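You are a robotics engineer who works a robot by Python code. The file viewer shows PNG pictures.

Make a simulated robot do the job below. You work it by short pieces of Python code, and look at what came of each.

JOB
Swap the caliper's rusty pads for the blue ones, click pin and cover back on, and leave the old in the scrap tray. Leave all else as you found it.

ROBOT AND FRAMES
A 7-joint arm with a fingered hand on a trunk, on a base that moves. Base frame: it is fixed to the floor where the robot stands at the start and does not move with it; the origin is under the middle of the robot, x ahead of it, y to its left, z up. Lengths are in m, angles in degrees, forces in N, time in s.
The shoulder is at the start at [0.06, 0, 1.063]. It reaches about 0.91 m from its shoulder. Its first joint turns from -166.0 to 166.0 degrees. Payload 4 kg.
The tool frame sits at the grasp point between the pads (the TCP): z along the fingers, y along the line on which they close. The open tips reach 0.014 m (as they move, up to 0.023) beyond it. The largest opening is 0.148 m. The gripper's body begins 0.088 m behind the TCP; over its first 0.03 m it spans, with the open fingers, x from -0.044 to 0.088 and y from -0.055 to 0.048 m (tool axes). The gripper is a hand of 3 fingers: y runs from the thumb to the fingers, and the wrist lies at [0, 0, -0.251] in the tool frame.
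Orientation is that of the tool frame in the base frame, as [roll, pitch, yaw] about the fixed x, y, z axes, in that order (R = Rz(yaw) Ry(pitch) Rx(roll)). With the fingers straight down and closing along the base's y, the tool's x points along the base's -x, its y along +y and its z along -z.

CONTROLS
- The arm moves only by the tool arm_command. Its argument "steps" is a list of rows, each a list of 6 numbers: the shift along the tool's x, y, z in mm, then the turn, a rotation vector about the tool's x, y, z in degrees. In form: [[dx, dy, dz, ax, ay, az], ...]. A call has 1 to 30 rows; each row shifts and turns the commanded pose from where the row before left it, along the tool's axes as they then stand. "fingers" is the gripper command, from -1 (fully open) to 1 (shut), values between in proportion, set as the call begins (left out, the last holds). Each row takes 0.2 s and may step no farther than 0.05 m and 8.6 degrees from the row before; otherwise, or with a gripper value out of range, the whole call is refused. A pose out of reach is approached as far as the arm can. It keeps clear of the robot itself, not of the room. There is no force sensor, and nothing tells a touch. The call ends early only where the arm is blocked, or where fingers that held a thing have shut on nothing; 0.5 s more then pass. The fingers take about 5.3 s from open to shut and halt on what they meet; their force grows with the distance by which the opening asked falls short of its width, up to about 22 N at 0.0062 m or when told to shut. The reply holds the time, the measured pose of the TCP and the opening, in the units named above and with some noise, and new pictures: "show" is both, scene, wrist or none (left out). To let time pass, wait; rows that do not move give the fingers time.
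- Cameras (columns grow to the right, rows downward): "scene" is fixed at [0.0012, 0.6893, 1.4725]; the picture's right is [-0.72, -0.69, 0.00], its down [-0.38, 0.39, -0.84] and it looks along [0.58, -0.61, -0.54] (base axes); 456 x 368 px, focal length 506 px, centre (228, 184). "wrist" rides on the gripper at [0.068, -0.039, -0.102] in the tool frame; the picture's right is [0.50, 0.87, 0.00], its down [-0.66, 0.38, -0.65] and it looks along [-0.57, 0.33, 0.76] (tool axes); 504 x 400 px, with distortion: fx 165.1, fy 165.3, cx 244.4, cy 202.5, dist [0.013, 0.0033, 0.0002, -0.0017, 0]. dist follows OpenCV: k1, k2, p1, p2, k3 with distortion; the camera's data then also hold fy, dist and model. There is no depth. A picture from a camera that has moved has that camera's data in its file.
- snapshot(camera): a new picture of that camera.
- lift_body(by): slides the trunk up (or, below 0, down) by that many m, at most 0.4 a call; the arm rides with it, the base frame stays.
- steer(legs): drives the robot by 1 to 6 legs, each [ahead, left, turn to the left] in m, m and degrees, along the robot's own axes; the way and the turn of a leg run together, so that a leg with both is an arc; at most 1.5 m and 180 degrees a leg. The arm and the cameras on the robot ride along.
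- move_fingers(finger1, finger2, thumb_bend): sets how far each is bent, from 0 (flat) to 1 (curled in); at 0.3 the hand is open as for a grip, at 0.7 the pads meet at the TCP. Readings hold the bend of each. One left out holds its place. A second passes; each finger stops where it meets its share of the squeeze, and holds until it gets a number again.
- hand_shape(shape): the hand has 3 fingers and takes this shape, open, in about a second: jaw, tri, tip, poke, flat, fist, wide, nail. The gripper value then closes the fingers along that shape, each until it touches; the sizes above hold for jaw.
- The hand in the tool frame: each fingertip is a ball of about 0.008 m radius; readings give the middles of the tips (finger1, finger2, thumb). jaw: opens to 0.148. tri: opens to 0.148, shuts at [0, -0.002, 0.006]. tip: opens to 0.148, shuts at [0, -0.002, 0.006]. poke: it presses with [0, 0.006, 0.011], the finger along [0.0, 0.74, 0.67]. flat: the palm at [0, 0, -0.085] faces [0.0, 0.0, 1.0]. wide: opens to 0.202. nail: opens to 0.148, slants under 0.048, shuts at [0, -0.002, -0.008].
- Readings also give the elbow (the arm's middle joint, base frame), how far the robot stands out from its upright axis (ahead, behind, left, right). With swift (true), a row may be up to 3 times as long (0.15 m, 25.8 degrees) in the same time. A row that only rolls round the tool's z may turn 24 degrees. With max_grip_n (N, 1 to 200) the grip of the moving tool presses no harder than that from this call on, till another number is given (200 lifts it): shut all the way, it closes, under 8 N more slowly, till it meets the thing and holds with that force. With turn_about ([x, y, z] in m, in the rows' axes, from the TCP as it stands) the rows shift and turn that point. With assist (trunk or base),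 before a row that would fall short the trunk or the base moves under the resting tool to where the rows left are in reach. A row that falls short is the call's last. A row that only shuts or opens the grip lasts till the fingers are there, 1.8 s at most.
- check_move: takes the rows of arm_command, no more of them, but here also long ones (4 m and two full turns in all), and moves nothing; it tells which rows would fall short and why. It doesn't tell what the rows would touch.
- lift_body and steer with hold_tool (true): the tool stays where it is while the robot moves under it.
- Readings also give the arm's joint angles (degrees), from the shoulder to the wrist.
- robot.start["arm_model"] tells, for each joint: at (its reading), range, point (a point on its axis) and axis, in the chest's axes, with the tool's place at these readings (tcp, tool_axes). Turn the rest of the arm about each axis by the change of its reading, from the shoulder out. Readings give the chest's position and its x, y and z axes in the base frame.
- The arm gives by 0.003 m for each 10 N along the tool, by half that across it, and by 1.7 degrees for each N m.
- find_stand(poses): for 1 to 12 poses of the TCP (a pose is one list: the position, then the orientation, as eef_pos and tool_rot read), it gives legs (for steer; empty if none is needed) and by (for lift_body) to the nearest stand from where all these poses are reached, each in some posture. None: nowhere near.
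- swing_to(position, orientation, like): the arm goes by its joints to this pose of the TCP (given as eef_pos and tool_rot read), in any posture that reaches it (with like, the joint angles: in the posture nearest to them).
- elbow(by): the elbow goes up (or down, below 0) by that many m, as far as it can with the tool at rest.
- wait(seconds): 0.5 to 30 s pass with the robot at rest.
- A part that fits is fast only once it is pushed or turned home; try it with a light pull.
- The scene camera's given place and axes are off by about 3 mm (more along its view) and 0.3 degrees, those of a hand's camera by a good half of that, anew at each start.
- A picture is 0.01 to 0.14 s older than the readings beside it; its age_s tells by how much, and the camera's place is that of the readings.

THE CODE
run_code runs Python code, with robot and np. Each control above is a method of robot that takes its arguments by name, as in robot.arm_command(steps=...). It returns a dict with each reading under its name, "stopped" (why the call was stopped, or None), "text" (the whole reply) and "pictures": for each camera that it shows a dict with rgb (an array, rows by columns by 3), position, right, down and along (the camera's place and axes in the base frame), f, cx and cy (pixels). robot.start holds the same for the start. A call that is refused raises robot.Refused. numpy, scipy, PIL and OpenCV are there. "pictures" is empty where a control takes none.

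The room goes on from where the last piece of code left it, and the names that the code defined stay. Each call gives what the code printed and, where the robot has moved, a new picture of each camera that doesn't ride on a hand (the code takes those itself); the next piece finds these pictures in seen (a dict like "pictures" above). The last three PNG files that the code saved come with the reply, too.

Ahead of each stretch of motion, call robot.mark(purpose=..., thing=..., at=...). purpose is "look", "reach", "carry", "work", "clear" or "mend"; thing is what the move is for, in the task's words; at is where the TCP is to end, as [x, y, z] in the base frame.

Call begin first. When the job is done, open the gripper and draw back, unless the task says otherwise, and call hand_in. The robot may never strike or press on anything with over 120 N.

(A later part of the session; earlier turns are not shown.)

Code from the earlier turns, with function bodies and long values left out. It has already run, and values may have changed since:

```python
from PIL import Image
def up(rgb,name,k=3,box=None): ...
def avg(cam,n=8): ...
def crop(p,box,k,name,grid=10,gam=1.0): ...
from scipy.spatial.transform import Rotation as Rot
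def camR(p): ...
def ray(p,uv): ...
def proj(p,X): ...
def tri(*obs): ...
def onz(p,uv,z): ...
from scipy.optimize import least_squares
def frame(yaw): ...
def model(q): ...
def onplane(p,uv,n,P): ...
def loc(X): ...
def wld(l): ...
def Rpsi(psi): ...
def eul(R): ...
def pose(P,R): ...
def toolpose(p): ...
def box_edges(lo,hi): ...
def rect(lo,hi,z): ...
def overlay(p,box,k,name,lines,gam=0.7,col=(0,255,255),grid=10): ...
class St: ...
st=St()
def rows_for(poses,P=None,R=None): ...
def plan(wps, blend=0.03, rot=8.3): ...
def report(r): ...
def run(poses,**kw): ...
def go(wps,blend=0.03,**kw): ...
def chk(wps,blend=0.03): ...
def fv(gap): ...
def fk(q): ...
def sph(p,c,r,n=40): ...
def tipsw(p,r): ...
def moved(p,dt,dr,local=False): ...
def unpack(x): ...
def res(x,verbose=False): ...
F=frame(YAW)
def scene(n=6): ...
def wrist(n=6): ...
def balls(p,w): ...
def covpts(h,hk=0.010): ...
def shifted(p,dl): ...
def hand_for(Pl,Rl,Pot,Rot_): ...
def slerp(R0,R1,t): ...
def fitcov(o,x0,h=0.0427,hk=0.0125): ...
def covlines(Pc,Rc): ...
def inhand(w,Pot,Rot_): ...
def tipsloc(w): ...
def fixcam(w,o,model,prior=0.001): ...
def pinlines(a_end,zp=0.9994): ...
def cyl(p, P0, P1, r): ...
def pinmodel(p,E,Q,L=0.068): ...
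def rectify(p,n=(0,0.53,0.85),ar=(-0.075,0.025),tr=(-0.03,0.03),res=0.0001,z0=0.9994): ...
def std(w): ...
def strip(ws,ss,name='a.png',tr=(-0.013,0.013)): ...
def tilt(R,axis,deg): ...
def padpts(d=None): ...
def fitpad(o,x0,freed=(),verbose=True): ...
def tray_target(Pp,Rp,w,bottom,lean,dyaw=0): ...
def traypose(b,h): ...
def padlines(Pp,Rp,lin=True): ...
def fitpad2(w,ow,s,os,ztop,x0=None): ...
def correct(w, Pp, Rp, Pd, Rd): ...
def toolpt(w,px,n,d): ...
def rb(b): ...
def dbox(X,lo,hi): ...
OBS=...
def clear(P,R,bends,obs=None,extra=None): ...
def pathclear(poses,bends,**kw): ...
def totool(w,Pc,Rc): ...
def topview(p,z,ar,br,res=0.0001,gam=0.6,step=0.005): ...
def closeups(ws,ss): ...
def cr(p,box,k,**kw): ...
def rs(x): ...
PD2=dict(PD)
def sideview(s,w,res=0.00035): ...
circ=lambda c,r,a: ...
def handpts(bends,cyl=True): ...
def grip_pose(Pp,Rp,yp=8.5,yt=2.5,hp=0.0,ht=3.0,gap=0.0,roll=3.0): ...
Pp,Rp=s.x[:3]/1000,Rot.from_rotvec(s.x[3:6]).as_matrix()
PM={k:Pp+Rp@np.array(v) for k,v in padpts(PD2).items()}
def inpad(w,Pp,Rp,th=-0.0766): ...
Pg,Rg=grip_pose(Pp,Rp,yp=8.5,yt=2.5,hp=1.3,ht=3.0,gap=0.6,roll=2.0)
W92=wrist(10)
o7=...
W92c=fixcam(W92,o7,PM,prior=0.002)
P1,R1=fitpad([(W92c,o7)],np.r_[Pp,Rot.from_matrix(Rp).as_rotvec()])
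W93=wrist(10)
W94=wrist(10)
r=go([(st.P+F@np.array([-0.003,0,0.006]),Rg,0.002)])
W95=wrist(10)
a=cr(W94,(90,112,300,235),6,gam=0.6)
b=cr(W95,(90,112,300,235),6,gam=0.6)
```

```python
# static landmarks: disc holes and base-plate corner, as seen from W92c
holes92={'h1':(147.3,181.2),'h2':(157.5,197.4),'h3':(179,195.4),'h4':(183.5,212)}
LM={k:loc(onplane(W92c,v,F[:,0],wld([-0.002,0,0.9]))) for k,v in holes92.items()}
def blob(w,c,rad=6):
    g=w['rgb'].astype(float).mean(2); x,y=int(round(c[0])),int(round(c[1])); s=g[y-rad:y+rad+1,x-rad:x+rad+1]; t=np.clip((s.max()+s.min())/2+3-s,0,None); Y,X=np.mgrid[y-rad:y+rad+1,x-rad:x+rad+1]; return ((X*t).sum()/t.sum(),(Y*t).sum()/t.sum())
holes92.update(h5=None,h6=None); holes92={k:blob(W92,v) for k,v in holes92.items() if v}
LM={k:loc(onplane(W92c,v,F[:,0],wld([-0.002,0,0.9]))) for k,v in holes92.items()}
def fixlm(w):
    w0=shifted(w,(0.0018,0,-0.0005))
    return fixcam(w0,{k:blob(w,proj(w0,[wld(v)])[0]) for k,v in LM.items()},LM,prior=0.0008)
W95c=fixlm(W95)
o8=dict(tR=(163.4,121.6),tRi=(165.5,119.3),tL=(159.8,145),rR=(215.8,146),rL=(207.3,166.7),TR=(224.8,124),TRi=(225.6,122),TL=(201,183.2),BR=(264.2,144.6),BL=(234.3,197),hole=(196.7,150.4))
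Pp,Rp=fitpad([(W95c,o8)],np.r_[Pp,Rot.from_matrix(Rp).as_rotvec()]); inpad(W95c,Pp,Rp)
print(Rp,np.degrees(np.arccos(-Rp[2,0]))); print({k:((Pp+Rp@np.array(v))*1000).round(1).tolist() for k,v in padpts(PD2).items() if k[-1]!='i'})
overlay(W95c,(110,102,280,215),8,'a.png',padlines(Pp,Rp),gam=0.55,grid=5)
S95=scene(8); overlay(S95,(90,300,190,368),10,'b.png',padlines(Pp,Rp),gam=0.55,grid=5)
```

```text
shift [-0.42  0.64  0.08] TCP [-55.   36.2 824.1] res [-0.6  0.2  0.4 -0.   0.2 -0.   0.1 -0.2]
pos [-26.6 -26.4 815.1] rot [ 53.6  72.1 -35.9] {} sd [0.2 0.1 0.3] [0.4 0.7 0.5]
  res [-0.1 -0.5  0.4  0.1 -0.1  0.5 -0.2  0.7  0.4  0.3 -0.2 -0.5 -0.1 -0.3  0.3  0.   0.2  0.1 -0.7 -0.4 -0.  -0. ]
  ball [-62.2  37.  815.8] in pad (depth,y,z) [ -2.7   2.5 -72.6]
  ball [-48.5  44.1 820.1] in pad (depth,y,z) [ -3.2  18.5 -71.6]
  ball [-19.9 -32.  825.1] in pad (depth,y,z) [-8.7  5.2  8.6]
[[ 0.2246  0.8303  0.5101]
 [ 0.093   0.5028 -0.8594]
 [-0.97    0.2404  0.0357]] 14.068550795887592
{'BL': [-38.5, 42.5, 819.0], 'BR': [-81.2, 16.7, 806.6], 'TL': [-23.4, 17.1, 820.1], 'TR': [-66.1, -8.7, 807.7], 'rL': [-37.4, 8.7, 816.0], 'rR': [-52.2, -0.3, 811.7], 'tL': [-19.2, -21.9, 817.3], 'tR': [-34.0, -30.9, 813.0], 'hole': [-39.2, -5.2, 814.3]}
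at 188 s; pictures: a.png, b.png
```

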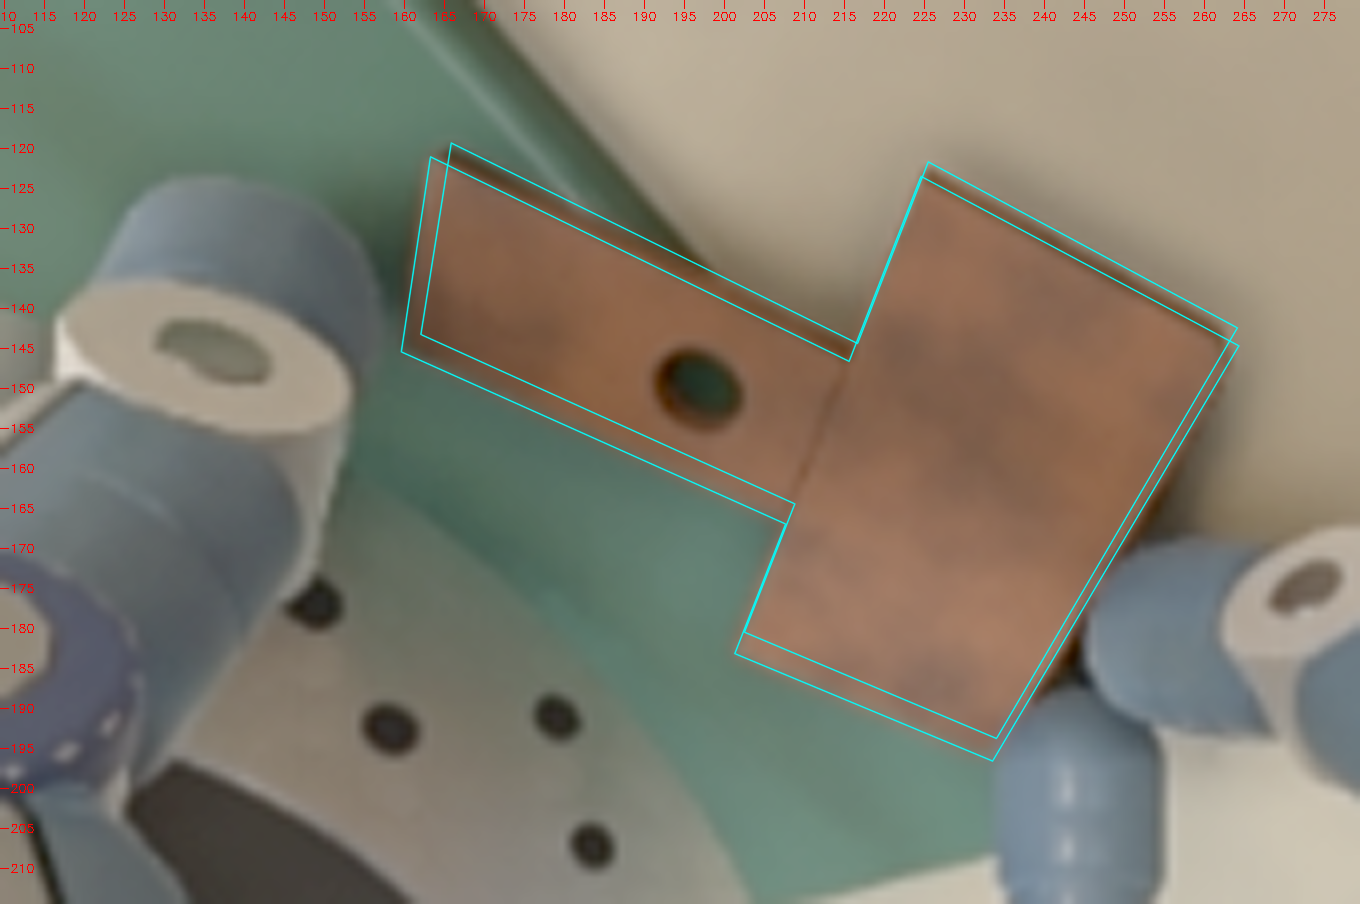

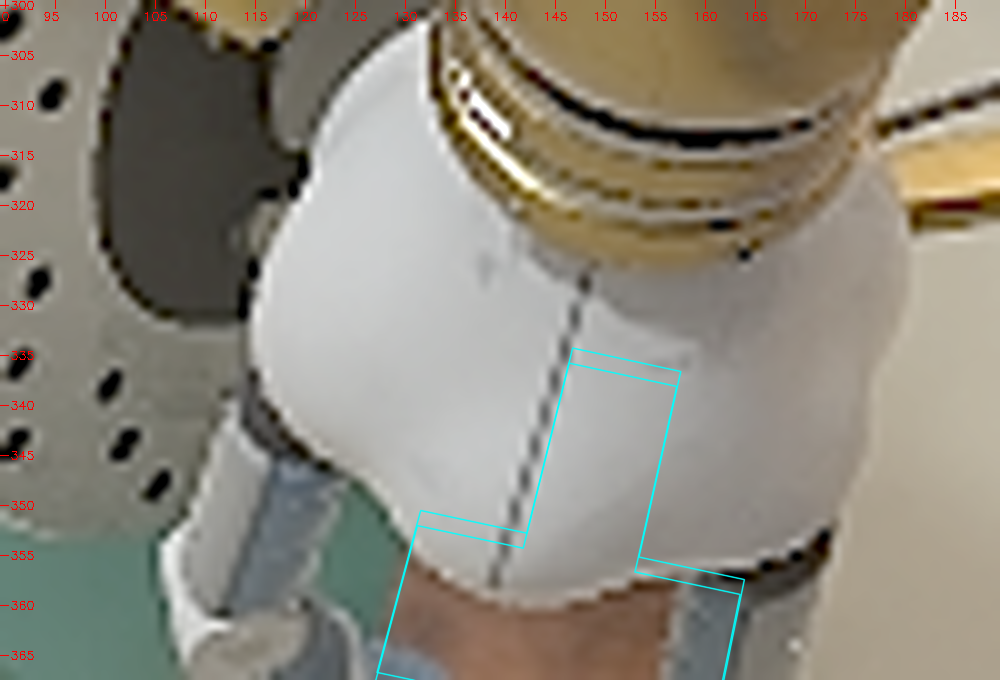

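```python
for uv in ((165,110),(174.5,110),(182,128),(190.5,128)):
    print(uv,[(loc(onz(W95c,uv,z))*1000).round(1).tolist() for z in (0.8,0.806,0.808)])
OBS['green']=((-0.0375,-0.069,0.8),(0.059,0.069,0.8075))
for roll in (1.5,3,4.5):
  for ht in (0,-1):
    Pg,Rg=grip_pose(Pp,Rp,yp=7,yt=1.5,hp=1.8,ht=ht,gap=0.6,roll=roll)
    print(roll,ht,(loc(Pg)*1000).round(1),(F.T@Rg)[:,2].round(3),{k:float(round(v*1000,1)) for k,v in clear(Pg,Rg,(0.695,0.695,0.36)).items() if v<0.02})
    inpad(dict(P=Pg,R=Rg),Pp,Rp)
```

```text
(165, 110) [[-30.2, -34.4, 800.0], [-35.4, -34.4, 806.0], [-37.2, -34.5, 808.0]]
(174.5, 110) [[-36.5, -30.9, 800.0], [-41.4, -31.1, 806.0], [-43.0, -31.2, 808.0]]
(182, 128) [[-30.7, -19.9, 800.0], [-35.9, -20.7, 806.0], [-37.6, -21.0, 808.0]]
(190.5, 128) [[-36.8, -16.6, 800.0], [-41.6, -17.6, 806.0], [-43.3, -18.0, 808.0]]
1.5 0 [-57.5  36.  818.3] [ 0.249  0.101 -0.963] {'body': 7.3, 'green': 0.3, 'table': -0.3, 'hub': 17.8, 'disc': 12.0}
  ball [-64.8  37.1 810.3] in pad (depth,y,z) [  2.   -1.  -74.2]
  ball [-51.1  44.2 814.6] in pad (depth,y,z) [  1.6  15.  -73.2]
  ball [-21.7 -31.8 815.8] in pad (depth,y,z) [0.  1.5 7.2]
1.5 -1 [-57.5  36.1 818.4] [ 0.255  0.091 -0.963] {'body': 8.2, 'green': 1.2, 'table': -0.3, 'hub': 18.4, 'disc': 12.1}
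  ball [-64.8  37.1 810.3] in pad (depth,y,z) [  2.   -1.  -74.2]
  ball [-51.1  44.2 814.6] in pad (depth,y,z) [  1.6  15.  -73.2]
  ball [-21.9 -31.9 816.7] in pad (depth,y,z) [-1.   1.5  7.2]
3 0 [-57.6  36.  818.3] [ 0.271  0.113 -0.956] {'body': 10.4, 'green': 0.3, 'table': -0.6, 'hub': 19.1, 'disc': 12.0}
  ball [-64.8  37.1 810.1] in pad (depth,y,z) [  2.2  -1.  -74.2]
  ball [-51.2  44.2 814.8] in pad (depth,y,z) [  1.4  15.  -73.2]
  ball [-21.7 -31.8 815.8] in pad (depth,y,z) [0.  1.5 7.2]
3 -1 [-57.6  36.  818.3] [ 0.278  0.103 -0.955] {'body': 11.3, 'green': 1.2, 'table': -0.6, 'hub': 19.5, 'disc': 12.1}
  ball [-64.8  37.1 810.1] in pad (depth,y,z) [  2.2  -1.  -74.2]
  ball [-51.2  44.2 814.8] in pad (depth,y,z) [  1.4  15.  -73.2]
  ball [-22.  -31.9 816.7] in pad (depth,y,z) [-1.   1.5  7.2]
4.5 0 [-57.7  35.9 818.2] [ 0.294  0.124 -0.948] {'body': 13.6, 'green': 0.2, 'table': -0.8, 'disc': 12.1}
  ball [-64.7  37.2 809.9] in pad (depth,y,z) [  2.4  -1.  -74.2]
  ball [-51.3  44.1 815. ] in pad (depth,y,z) [  1.2  15.  -73.2]
  ball [-21.8 -31.8 815.7] in pad (depth,y,z) [0.  1.4 7.2]
4.5 -1 [-57.8  35.9 818.3] [ 0.3    0.114 -0.947] {'body': 14.5, 'green': 1.2, 'table': -0.8, 'disc': 12.1}
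  ball [-64.7  37.2 809.9] in pad (depth,y,z) [  2.4  -1.  -74.2]
  ball [-51.3  44.1 815. ] in pad (depth,y,z) [  1.2  15.  -73.2]
  ball [-22.  -31.9 816.7] in pad (depth,y,z) [-1.   1.4  7.2]
at 188 s; pictures: none, as the robot has not moved
```

```python
def gripJ(Pp,Rp,r1=11.3,r2=8.4,yt=17.6,d1=2.8,d2=1.0,dt=0.9,gap=0.5):
    def rs(x):
        R=Rot.from_rotvec(x[3:6]).as_matrix()@R00
        b=[x[:3]+R@np.array(v) for v in ((0.866*r1,r1/2,6),(-0.866*r2,r2/2,6),(0,-x[6],6))]
        return [b[0][0]-d1,b[1][0]-d2,b[2][0]-dt,b[0][2]+73.1+gap,b[1][2]+73.1+gap,b[2][1]-yt,b[2][2]+27.5]
    R00=np.array([(0,-1,0),(0,0,-1),(1,0,0)],float).T
    s=least_squares(rs,[-4,13,-68,0,0,0,41]); R=Rot.from_rotvec(s.x[3:6]).as_matrix()@R00
    return wld(Pp+Rp@s.x[:3]/1000),F@Rp@R,s.x[6]
def inpadJ(w,Pp,Rp,tips):
    for v in tips:
        X=loc(w['P']+w['R']@np.array(v)); print('  ball',(X*1000).round(1),'in pad (depth,y,z)',(Rp.T@(X-Pp)*1000).round(1))
OBS['green']=((-0.0372,-0.069,0.8),(0.059,0.069,0.808))
for d2 in (0.5,1.2,2):
    Pg,Rg,rt=gripJ(Pp,Rp,d2=d2)
    print(d2,rt,(loc(Pg)*1000).round(1),(F.T@Rg)[:,2].round(3),[{k:float(round(v*1000,1)) for k,v in clear(Pg,Rg,(0.682,0.698,b)).items() if v<0.02} for b in (0.47,0.52)])
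    inpadJ(dict(P=Pg,R=Rg),Pp,Rp,((0.0098,0.00565,0.006),(-0.0073,0.0042,0.006),(0,-rt/1000,0.006)))
print(loc(W95c['P'])*1000,loc(st.P)*1000)
chk([(Pg+[0,0,0.012],Rg,0.005),(Pg,Rg,0.005)])
```

```text
0.5 41.44796840856802 [-51.7  39.  820.3] [ 0.335  0.159 -0.929] [{'body': 11.8, 'green': 1.2, 'table': -0.0, 'hub': 10.2, 'disc': 9.1}, {'body': 11.8, 'green': 0.2, 'table': -0.0, 'hub': 12.0, 'disc': 14.7}]
  ball [-60.2  39.1 810.8] in pad (depth,y,z) [  2.8   4.  -73.6]
  ball [-46.6  47.5 817.1] in pad (depth,y,z) [  0.5  21.  -73.6]
  ball [-25.8   6.2 817.5] in pad (depth,y,z) [  0.9  17.6 -27.5]
1.2 41.45210295005939 [-51.4  39.3 820. ] [ 0.308  0.128 -0.943] [{'body': 9.5, 'green': 1.4, 'table': 0.1, 'hub': 8.9, 'disc': 9.3}, {'body': 9.5, 'green': 0.3, 'table': 0.1, 'hub': 10.7, 'disc': 15.0}]
  ball [-60.2  39.1 810.8] in pad (depth,y,z) [  2.8   4.  -73.6]
  ball [-46.4  47.6 816.4] in pad (depth,y,z) [  1.2  21.1 -73.6]
  ball [-25.8   6.2 817.5] in pad (depth,y,z) [  0.9  17.6 -27.5]
2 41.465195749708776 [-51.1  39.5 819.7] [ 0.277  0.093 -0.956] [{'body': 5.0, 'green': 1.1, 'table': 0.2, 'hub': 7.3, 'disc': 9.6}, {'body': 5.0, 'green': 0.4, 'table': 0.2, 'hub': 9.2, 'disc': 15.2}]
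  ball [-60.3  39.1 810.7] in pad (depth,y,z) [  2.8   3.9 -73.6]
  ball [-46.2  47.6 815.6] in pad (depth,y,z) [  2.   21.1 -73.6]
  ball [-25.8   6.2 817.5] in pad (depth,y,z) [  0.9  17.6 -27.5]
[-54.9724  36.2013 824.0564] [-53.5732  37.3597 824.0646]
every row is in reach
fingertips at the last pose, as now bent (base frame): [[0.433, 0.422, 0.811], [0.445, 0.434, 0.816], [0.495, 0.37, 0.82]]
at 188 s; pictures: scene
```

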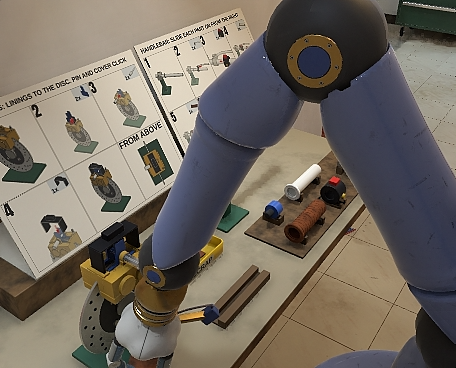

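```python
Pg,Rg,rt=gripJ(Pp,Rp,d2=1.2)
robot.mark(purpose='mend',thing='fallen rusty pad',at=list(Pg))
T=st.P+st.R@np.array([-0.002,0.002,-0.007])
Rm=slerp(st.R,Rg,0.25)
print({k:float(round(v*1000,1)) for k,v in clear(T+(W95c['P']-st.P),Rm,(0.69,0.69,0.366)).items() if v<0.02})
r=go([(T,Rm,0.005)],max_grip_n=11)
r=robot.move_fingers(finger1=0.682,finger2=0.697,thumb_bend=0.485); st.last=r; report(r)
W96=wrist(10)
overlay(W96,(110,102,300,225),7,'a.png',padlines(Pp,Rp)+balls(W96,W96),gam=0.55,grid=5)
```

```text
{'body': 5.7, 'pin': 19.8, 'green': 12.6, 'table': 12.1, 'hub': 12.7, 'disc': 7.6}
t 188.9 stop None loc [-56.3296  38.9395 831.4   ] err mm [-1.7116 -0.7119  0.2181] rot err [-0.09  0.16  0.23]
  gap 0.0663 bend [0.69, 0.69, 0.37] tips [[9.1, 5.3, 5.9], [-8.4, 4.7, 5.7], [-0.7, -75.3, 5.9]] q [-26.1, 24.9, -2.0, 131.3, 5.4, 7.2, -108.9] trunk [-0.498, 0.092]
t 190.1 stop None loc [-56.3445  38.8406 831.5   ] err mm [-1.7266 -0.8108  0.3181] rot err [-0.09  0.16  0.13]
  gap 0.0433 bend [0.68, 0.69, 0.48] tips [[10.0, 6.0, 5.4], [-8.4, 4.7, 5.7], [-0.6, -51.1, 7.2]] q [-26.0, 24.9, -1.9, 131.2, 5.4, 7.2, -108.9] trunk [-0.498, 0.092]
cam-derived TCP loc [-58.4002  37.8033 831.7746] cmd [-54.6179  39.6514 831.1819] rot err [-0.11  0.3   0.2 ]
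at 190 s; pictures: scene, a.png
```

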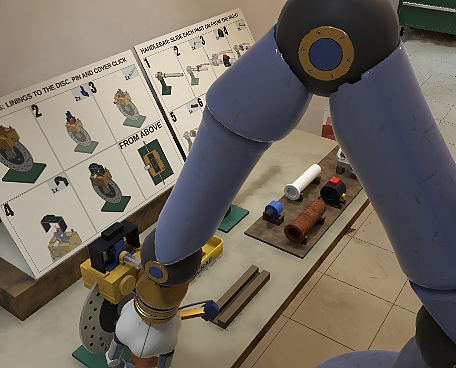

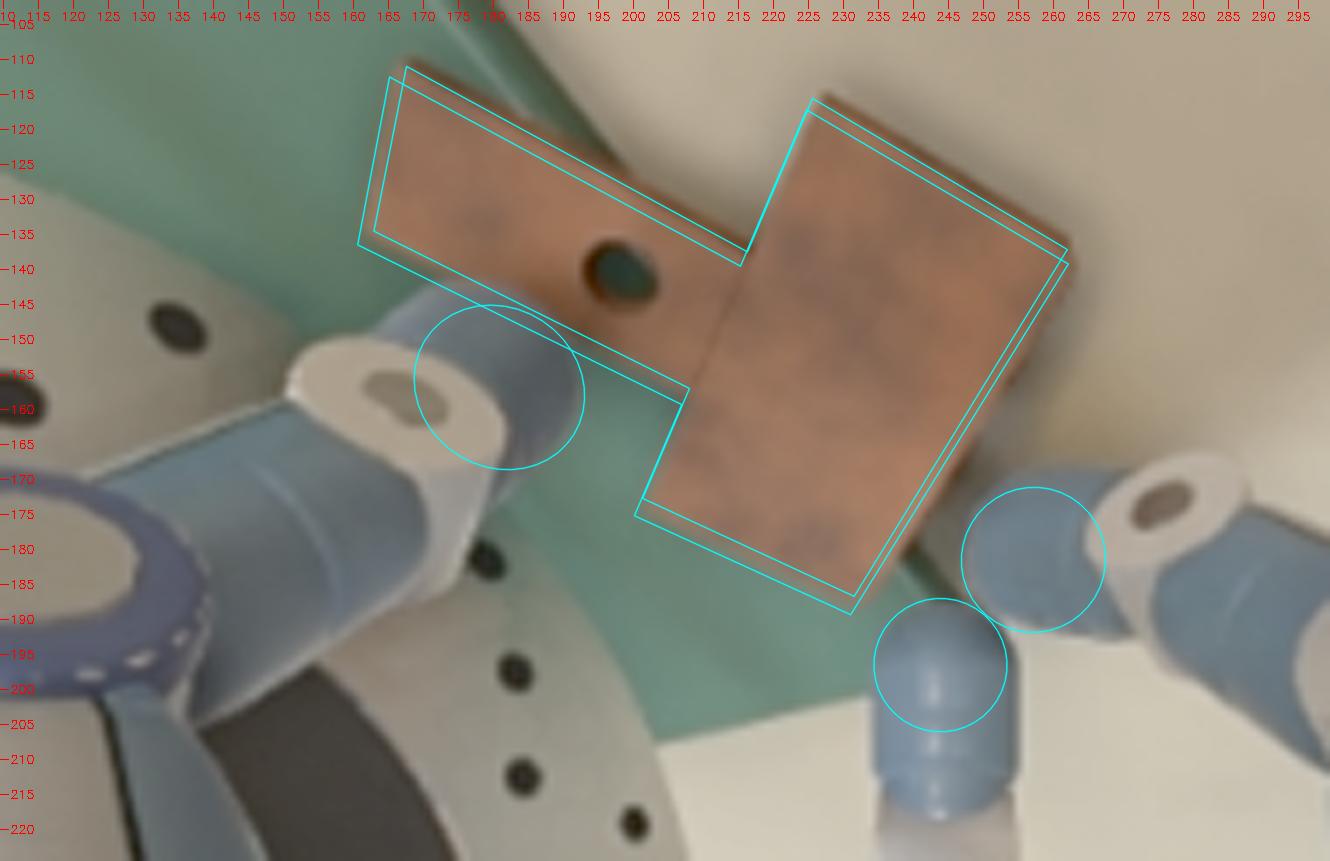

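```python
o9=dict(tR=(165.8,111.3),tRi=(168,109.3),tL=(161.2,134.6),rR=(216.4,138.2),rL=(207.4,158.2),TR=(226.2,116.2),TRi=(227,114.3),TL=(201,174.3),BR=(264,137.8),BL=(233.2,188.8),hole=(198.1,141.3))
W96c=fixlm(W96)
P1,R1=fitpad([(W96c,o9)],np.r_[Pp,Rot.from_matrix(Rp).as_rotvec()])
Pp,Rp=fitpad([(W95c,o8),(W96c,o9)],np.r_[Pp,Rot.from_matrix(Rp).as_rotvec()])
Pg,Rg,rt=gripJ(Pp,Rp,d2=1.2,yt=17.6,dt=0.6)
off=((st.P-W96c['P'])+(W95['cmd'][0]-W95c['P']))/2; print(off@F*1000)
T=Pg+off+Rg@np.array([0,0.001,-0.006])
r=go([(T-Rg[:,2]*0.003,Rg,0.004,0.002),(T,Rg,0.003)])
W97=wrist(10); W97c=fixlm(W97)
tipsJ=((0.0098,0.00565,0.006),(-0.0078,0.0044,0.006),(0,-rt/1000,0.007))
inpadJ(W97c,Pp,Rp,tipsJ)
overlay(W97c,(110,102,300,225),7,'a.png',padlines(Pp,Rp)+balls(W97c,W97c),gam=0.55,grid=5)
```

```text
shift [-0.14  0.3   0.22] TCP [-56.7  38.1 831.5] res [-0.2 -0.9  1.   0.  -0.8  0.9 -0.1  0.2]
pos [-26.8 -26.5 815.3] rot [ 52.9  72.8 -36.7] {} sd [0.2 0.1 0.4] [0.4 0.8 0.5]
  res [-0.1 -0.4  0.2  0.   0.1  0.6  0.1  0.2  0.6  0.2 -0.1 -0.5 -0.  -0.3  0.3 -0.   0.1  0.4 -0.8 -0.2 -0.4  0.1]
pos [-26.7 -26.5 815.2] rot [ 53.3  72.5 -36.3] {} sd [0.2 0.1 0.2] [0.3 0.5 0.3]
  res [-0.3 -0.6  0.3 -0.  -0.2  0.4 -0.2  0.6  0.4  0.2 -0.3 -0.5 -0.1 -0.4  0.4 -0.2  0.2  0.1 -0.7 -0.5 -0.1 -0.1  0.1 -0.3  0.3  0.2  0.1  0.7  0.2
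  0.3  0.6  0.3 -0.  -0.4  0.  -0.2  0.2  0.2  0.   0.4 -0.9 -0.1 -0.3  0.2]
[ 1.7608  1.3527 -0.1509]
t 191.0 stop None loc [-54.9877  40.4559 826.1   ] err mm [-2.8519 -0.2244  0.5845] rot err [-0.07  0.09  0.34]
  gap 0.0406 bend [0.68, 0.69, 0.48] tips [[10.0, 6.0, 5.4], [-8.4, 4.7, 5.7], [0.5, -48.7, 5.8]] q [-17.3, 25.9, 6.0, 132.5, 2.4, 2.8, -115.1] trunk [-0.498, 0.092]
cam-derived TCP loc [-54.7805  39.952  826.3942] cmd [-52.1359  40.6803 825.5155] rot err [-0.09 -0.09  0.1 ]
shift [-1.09 -0.52  0.02] TCP [-54.1  39.4 825.9] res [-0.8  1.  -0.9 -1.1  2.9 -0.2 -0.9  0.2]
  ball [-62.9  39.2 816.7] in pad (depth,y,z) [ -3.4   3.3 -74.9]
  ball [-48.8  48.1 822.3] in pad (depth,y,z) [ -5.1  20.9 -75.1]
  ball [-28.2   6.5 822.8] in pad (depth,y,z) [ -4.7  17.1 -28.8]
at 191 s; pictures: scene, a.png
```

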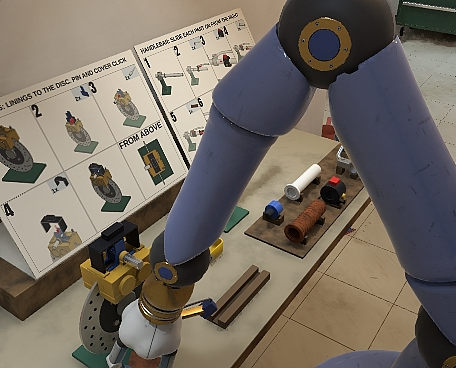

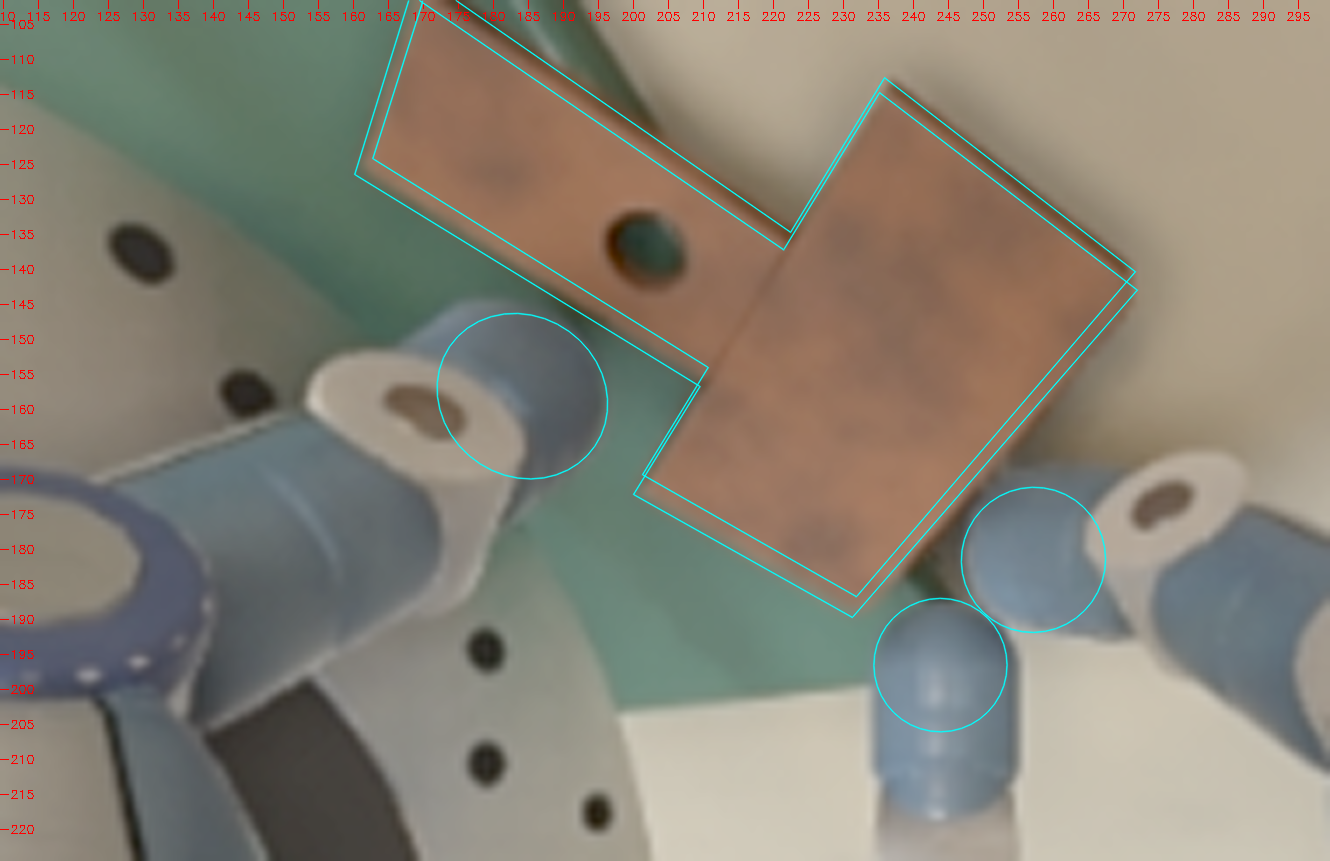

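```python
PM={k:Pp+Rp@np.array(v) for k,v in padpts().items()}
o10=dict(tL=(160.6,125),rR=(222.5,136.3),rL=(210.2,155.8),TR=(235.8,114.2),TL=(200.8,171.5),BR=(273.2,142.5),BL=(232.8,190),hole=(201.9,137.5))
W97c=fixcam(shifted(W97,(0.0015,0,-0.0005)),o10,PM,prior=0.001); inpadJ(W97c,Pp,Rp,tipsJ)
Pg,Rg,rt=gripJ(Pp,Rp,d2=1.2,yt=17.4,dt=0.8,gap=0.6)
T=st.P+(Pg-W97c['P']); print(loc(T)*1000)
r=go([(T,Rg,0.002)])
W98=wrist(10)
Image.fromarray(cr(W98,(150,100,285,210),10,gam=0.55,grid=5)).save('a.png')
a=cr(W97,(110,112,300,235),6,gam=0.6);b=cr(W98,(110,112,300,235),6,gam=0.6)
Image.fromarray(np.dstack([a[...,1],b[...,1],b[...,1]])).save('b.png')
```

```text
shift [ 0.24 -0.25 -0.05] TCP [-53.   39.7 825.8] res [ 0.2  0.6 -0.   0.2  0.2  0.4  0.6 -0.4 -0.1  0.2  0.1 -0.2 -0.7 -0.6 -0.5 -0.3]
  ball [-61.9  39.5 816.6] in pad (depth,y,z) [ -3.1   4.3 -74.6]
  ball [-47.8  48.4 822.3] in pad (depth,y,z) [ -4.7  21.9 -74.8]
  ball [-27.1   6.7 822.7] in pad (depth,y,z) [ -4.4  18.1 -28.5]
[-50.8187  40.1495 819.6747]
t 192.5 stop None loc [-51.9076  40.0912 819.2   ] err mm [-1.089  -0.0582 -0.4747] rot err [-0.16 -0.2   0.26]
  gap 0.0406 bend [0.68, 0.69, 0.48] tips [[10.0, 6.0, 5.4], [-7.5, 5.3, 6.9], [0.5, -48.7, 5.8]] q [-17.4, 27.3, 5.9, 132.1, 2.2, 1.8, -115.0] trunk [-0.498, 0.092]
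cam-derived TCP loc [-53.1518  38.8412 819.3877] cmd [-50.8187  40.1495 819.6747] rot err [-0.24 -0.23  0.1 ]
at 192 s; pictures: scene, a.png, b.png
```

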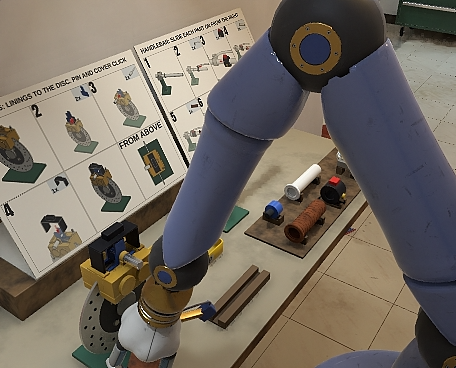

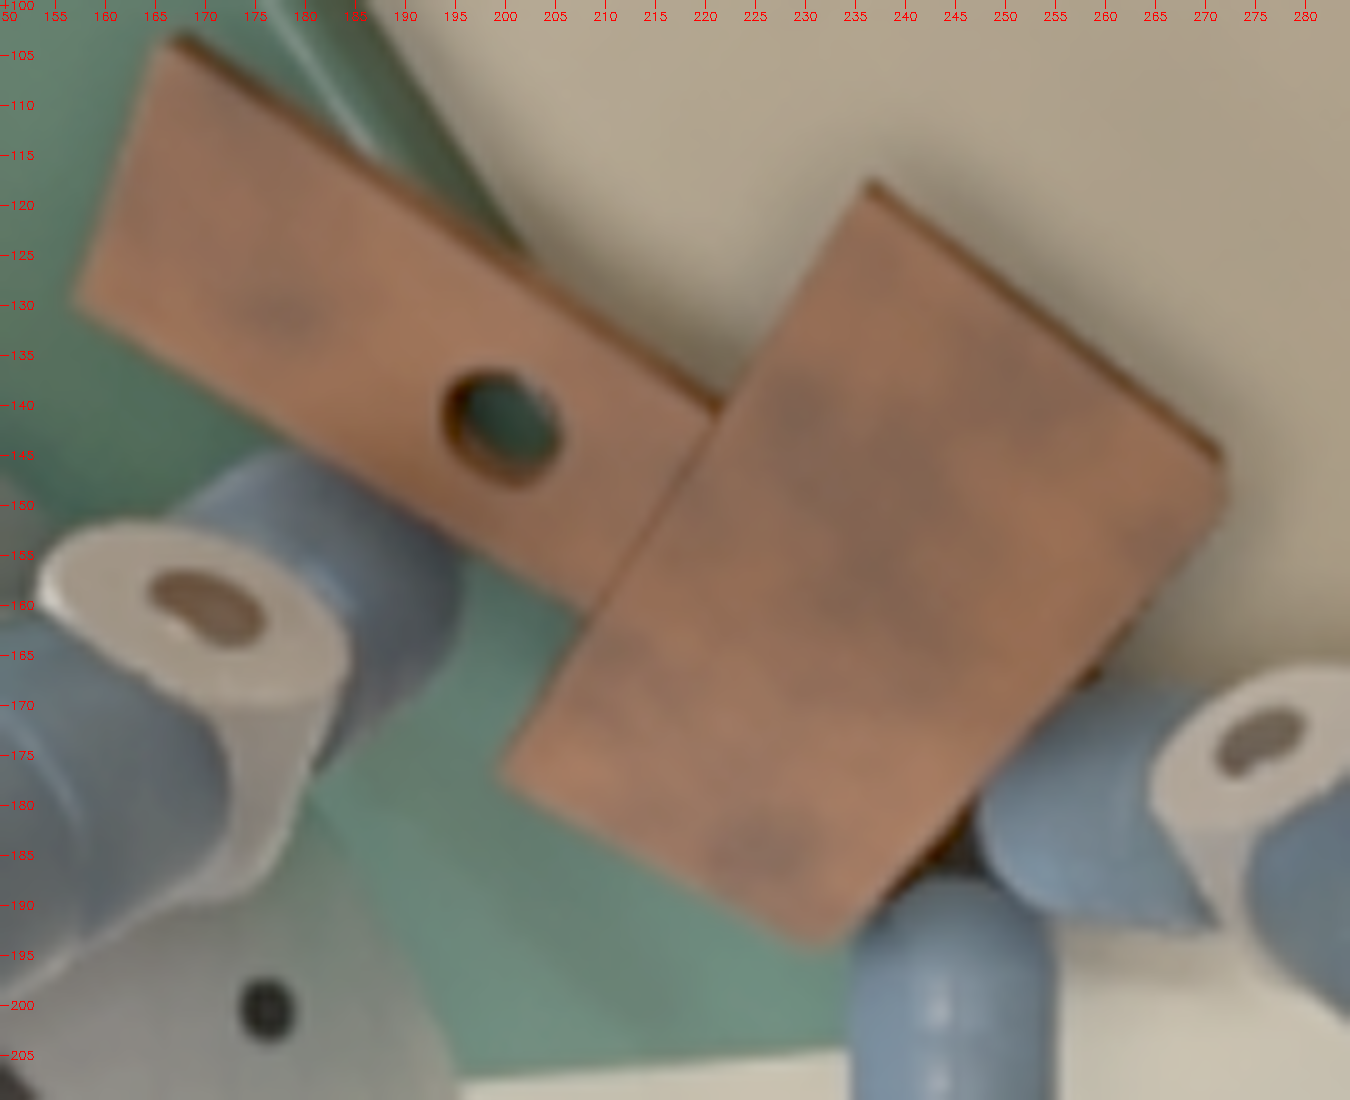

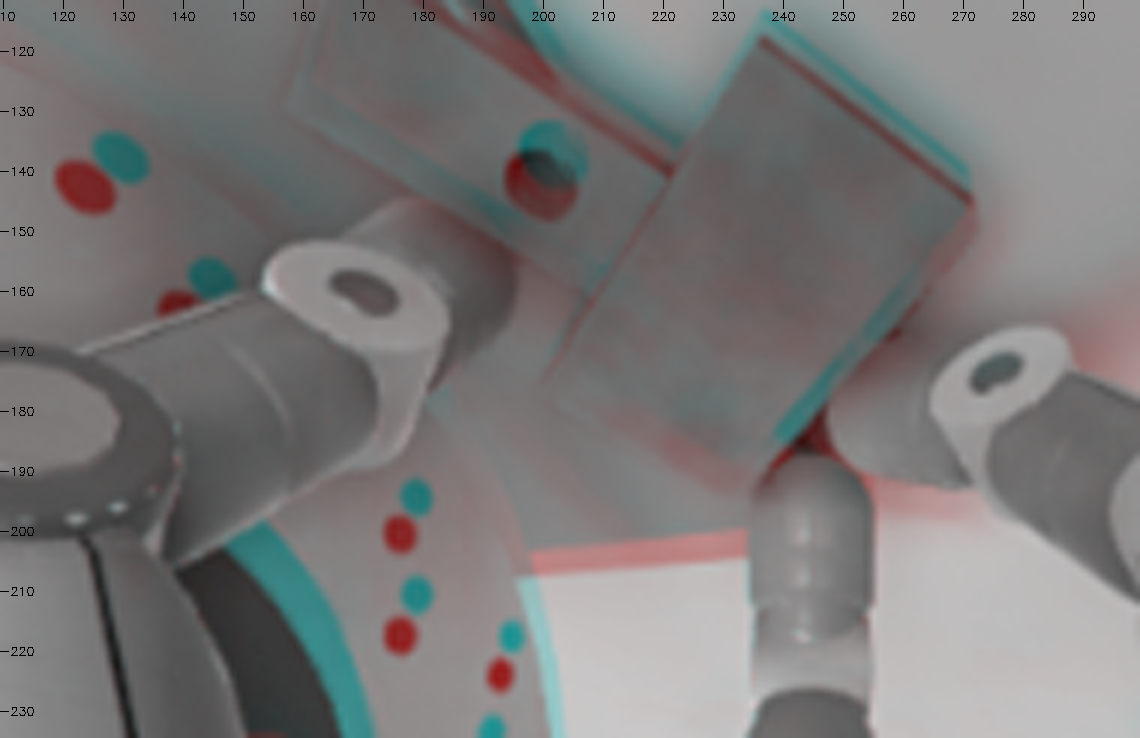

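```python
o11=dict(tR=(165.4,103.8),tL=(156.3,130),rR=(221.2,142),rL=(208.4,161.4),TR=(235.6,118.8),TL=(198.7,177.3),BR=(274,147.7),BL=(232.2,195.5),hole=(199.6,142.4))
W98c=fixcam(shifted(W98,(0.0015,0,-0.0005)),o11,PM,prior=0.001); inpadJ(W98c,Pp,Rp,tipsJ)
robot.mark(purpose='mend',thing='fallen rusty pad',at=list(st.P))
r=robot.move_fingers(thumb_bend=0.552); st.last=r; report(r)
W99=wrist(10)
Image.fromarray(cr(W99,(150,100,285,210),10,gam=0.55,grid=5)).save('a.png')
a=cr(W98,(100,95,310,225),6,gam=0.6);b=cr(W99,(100,95,310,225),6,gam=0.6)
Image.fromarray(np.dstack([a[...,1],b[...,1],b[...,1]])).save('b.png')
```

```text
shift [0.13 0.93 0.36] TCP [-51.5  39.8 819.2] res [-0.5 -0.   0.5  0.5  0.1 -0.3  0.4  0.3  0.1 -0.2  0.2  0.   0.3  0.1 -0.8 -0.4 -0.3  0. ]
  ball [-60.4  39.5 810. ] in pad (depth,y,z) [  3.7   4.1 -74.1]
  ball [-46.3  48.5 815.7] in pad (depth,y,z) [  2.   21.6 -74.4]
  ball [-25.6   6.8 816.1] in pad (depth,y,z) [  2.4  17.9 -28. ]
t 193.8 stop None loc [-53.0044  40.8639 821.5   ] err mm [-2.1858  0.7145  1.8253] rot err [-0.46 -0.43  0.24]
  gap 0.0282 bend [0.68, 0.69, 0.56] tips [[10.0, 6.0, 5.4], [-9.3, 4.9, 6.6], [-0.2, -36.1, 6.9]] q [-18.4, 26.9, 5.1, 132.3, 2.3, 1.8, -114.8] trunk [-0.498, 0.092]
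cam-derived TCP loc [-53.7893  40.2089 820.9912] cmd [-50.8187  40.1495 819.6747] rot err [-0.54 -0.35  0.14]
at 194 s; pictures: scene, a.png, b.png
```

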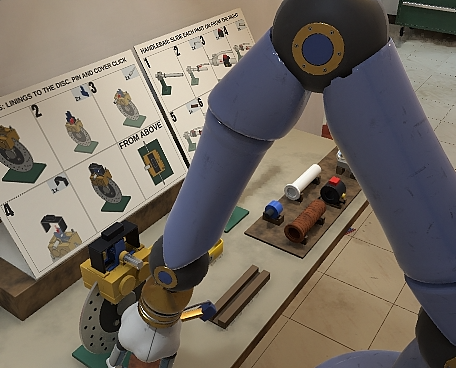

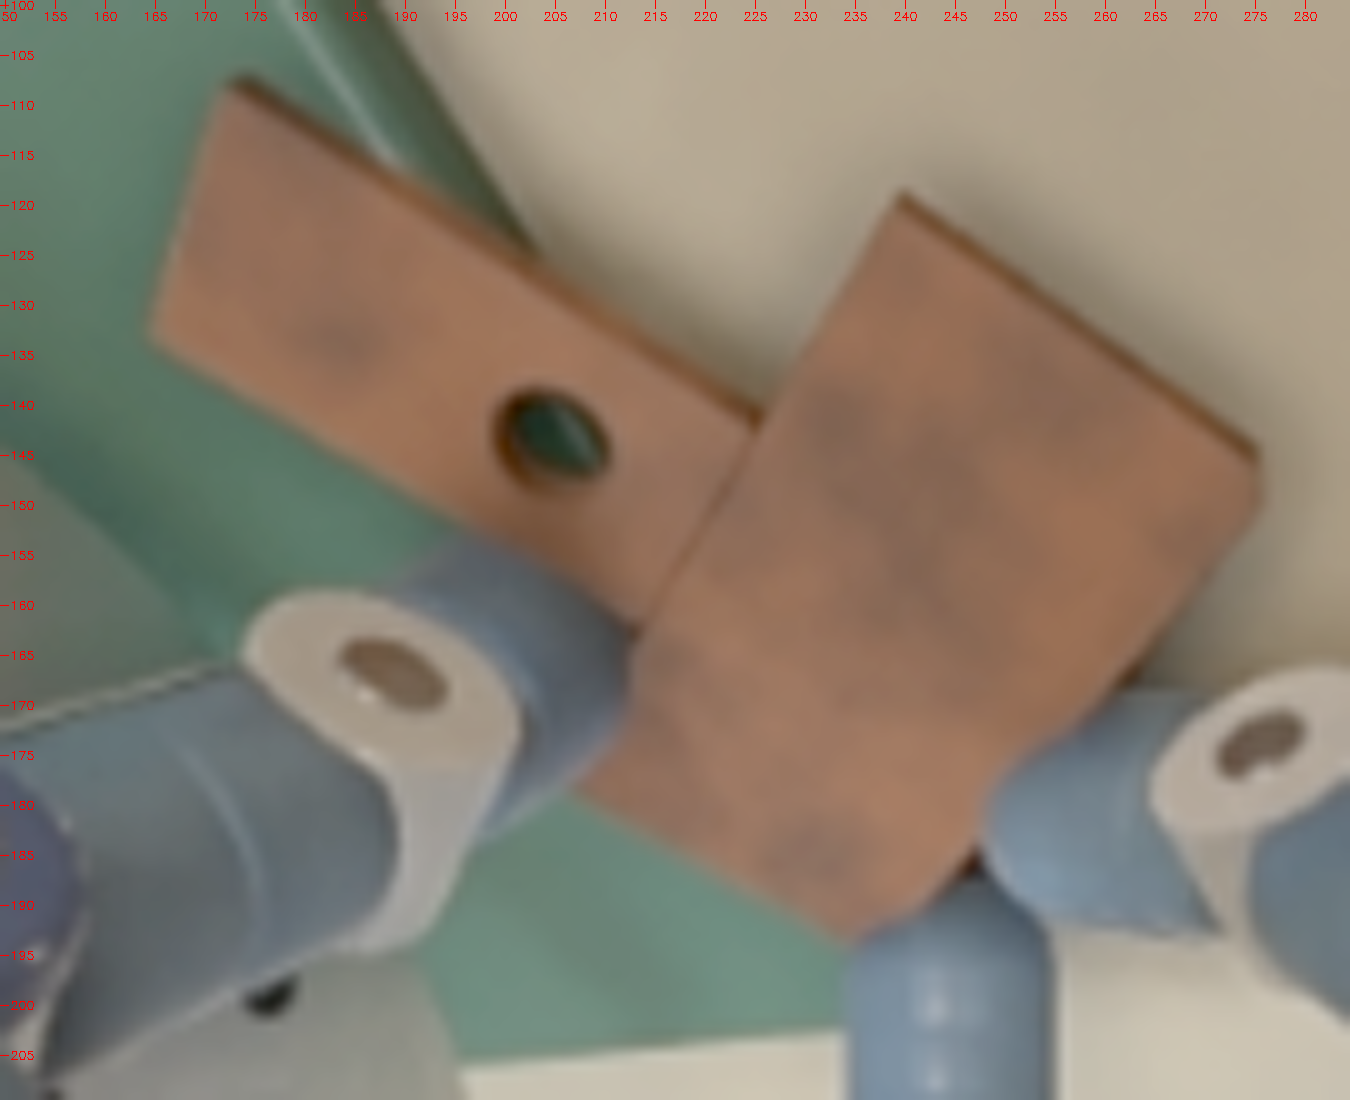

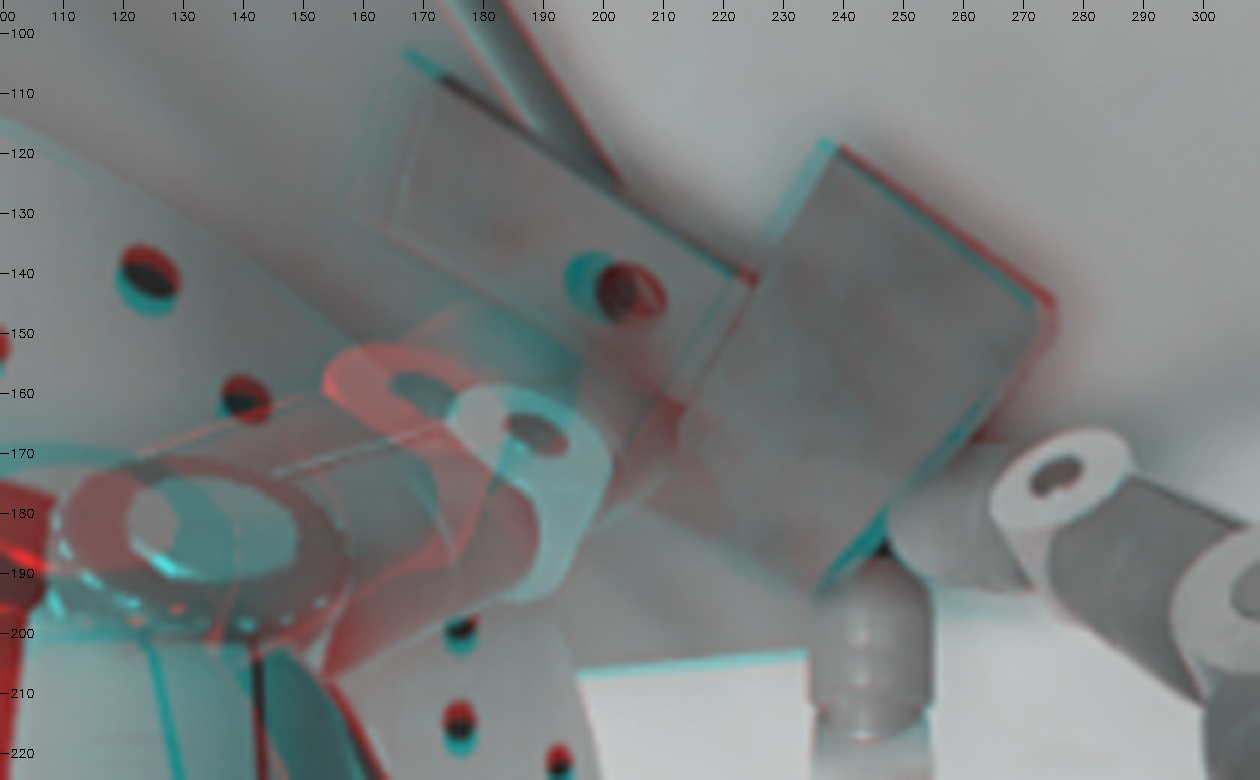

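```python
o12=dict(tR=(171.6,108.2),tRi=(173.8,106),tL=(163.7,133.4),rR=(225.2,142.8),rL=(213.8,162.3),TR=(238.9,120),TRi=(239.7,118),BR=(277.2,147.3),hole=(204.7,144))
LM2={k:v for k,v in LM.items() if k in('h1','h4')}
w0=shifted(W99,(0.0016,0.0004,0)); 
LM2={k:loc(onplane(W98c,blob(W98,c),F[:,0],wld([-0.002,0,0.9]))) for k,c in dict(h1=(123.5,142.5),h4=(176,217.5),h5=(193,224),h6=(173,238)).items() if k!='h6'}
W99c=fixcam(w0,{k:blob(W99,proj(w0,[wld(v)])[0]) for k,v in LM2.items()},LM2,prior=0.001)
P1,R1=fitpad([(W99c,o12)],np.r_[Pp,Rot.from_matrix(Rp).as_rotvec()])
tipsK=((0.0098,0.00565,0.006),(-0.0082,0.0047,0.006),(0,-0.0365,0.0067))
inpadJ(W99c,P1,R1,tipsK); print({k:((P1+R1@np.array(v))*1000).round(1).tolist() for k,v in padpts().items() if k[-1]!='i'})
overlay(W99c,(150,100,285,210),10,'a.png',padlines(P1,R1)+balls(W99c,W99c),gam=0.55,grid=5)
```

```text
shift [-0.24 -0.28  0.31] TCP [-52.4  40.3 821.3] res [ 0.  -0.1 -0.   0.   0.   0.1]
pos [-27.1 -22.1 814.7] rot [ 51.3  73.2 -35.6] {} sd [0.2 0.1 0.3] [0.7 0.8 0.8]
  res [-0.2 -0.1  0.2  0.   0.2  0.2  0.2 -0.  -0.1 -0.   0.2  0.2  0.  -0.2 -0.1  0.1 -0.4 -0. ]
  ball [-61.3  40.  812. ] in pad (depth,y,z) [  0.6   4.6 -70.8]
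  ball [-47.1  49.5 817.8] in pad (depth,y,z) [ -1.4  22.6 -70.9]
  ball [-29.4  11.4 818.2] in pad (depth,y,z) [ -1.1  16.8 -29.3]
{'BL': [-40.8, 46.5, 817.5], 'BR': [-83.3, 18.7, 806.2], 'TL': [-25.0, 21.8, 818.8], 'TR': [-67.5, -5.9, 807.5], 'rL': [-38.9, 12.7, 815.1], 'rR': [-53.6, 3.1, 811.2], 'tL': [-19.7, -17.3, 816.7], 'tR': [-34.5, -26.9, 812.8], 'hole': [-40.3, -1.5, 813.6]}
at 194 s; pictures: a.png
```

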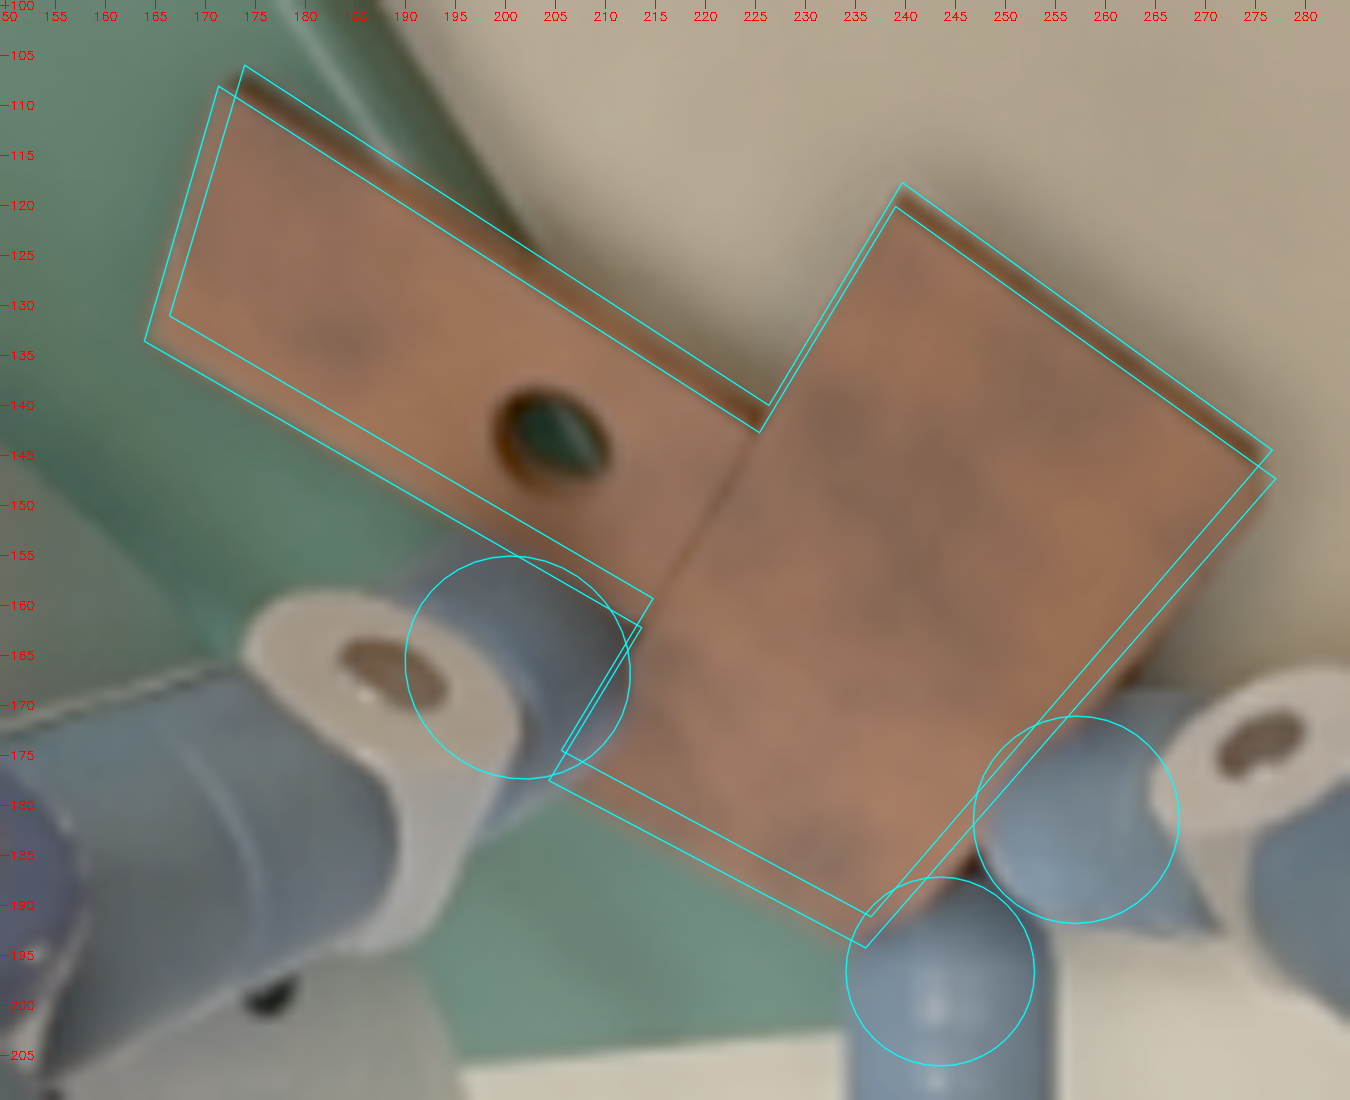

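```python
r=robot.move_fingers(thumb_bend=0.57); st.last=r; report(r)
W100=wrist(8)
a=cr(W99,(100,95,310,225),6,gam=0.6);b=cr(W100,(100,95,310,225),6,gam=0.6)
Image.fromarray(np.dstack([a[...,1],b[...,1],b[...,1]])).save('b.png')
Image.fromarray(cr(W100,(150,100,285,210),10,gam=0.55,grid=5)).save('a.png')
```

```text
t 194.7 stop None loc [-53.4207  40.1178 820.1   ] err mm [-2.602  -0.0317  0.4253] rot err [-0.39 -0.37  0.27]
  gap 0.0292 bend [0.67, 0.68, 0.55] tips [[11.7, 6.4, 7.7], [-11.4, 5.1, 7.2], [-0.7, -35.9, 6.5]] q [-18.2, 27.0, 5.2, 132.3, 2.3, 1.8, -114.8] trunk [-0.498, 0.092]
cam-derived TCP loc [-54.3473  39.4679 820.6028] cmd [-50.8187  40.1495 819.6747] rot err [-0.46 -0.27  0.14]
at 195 s; pictures: scene, b.png, a.png
```

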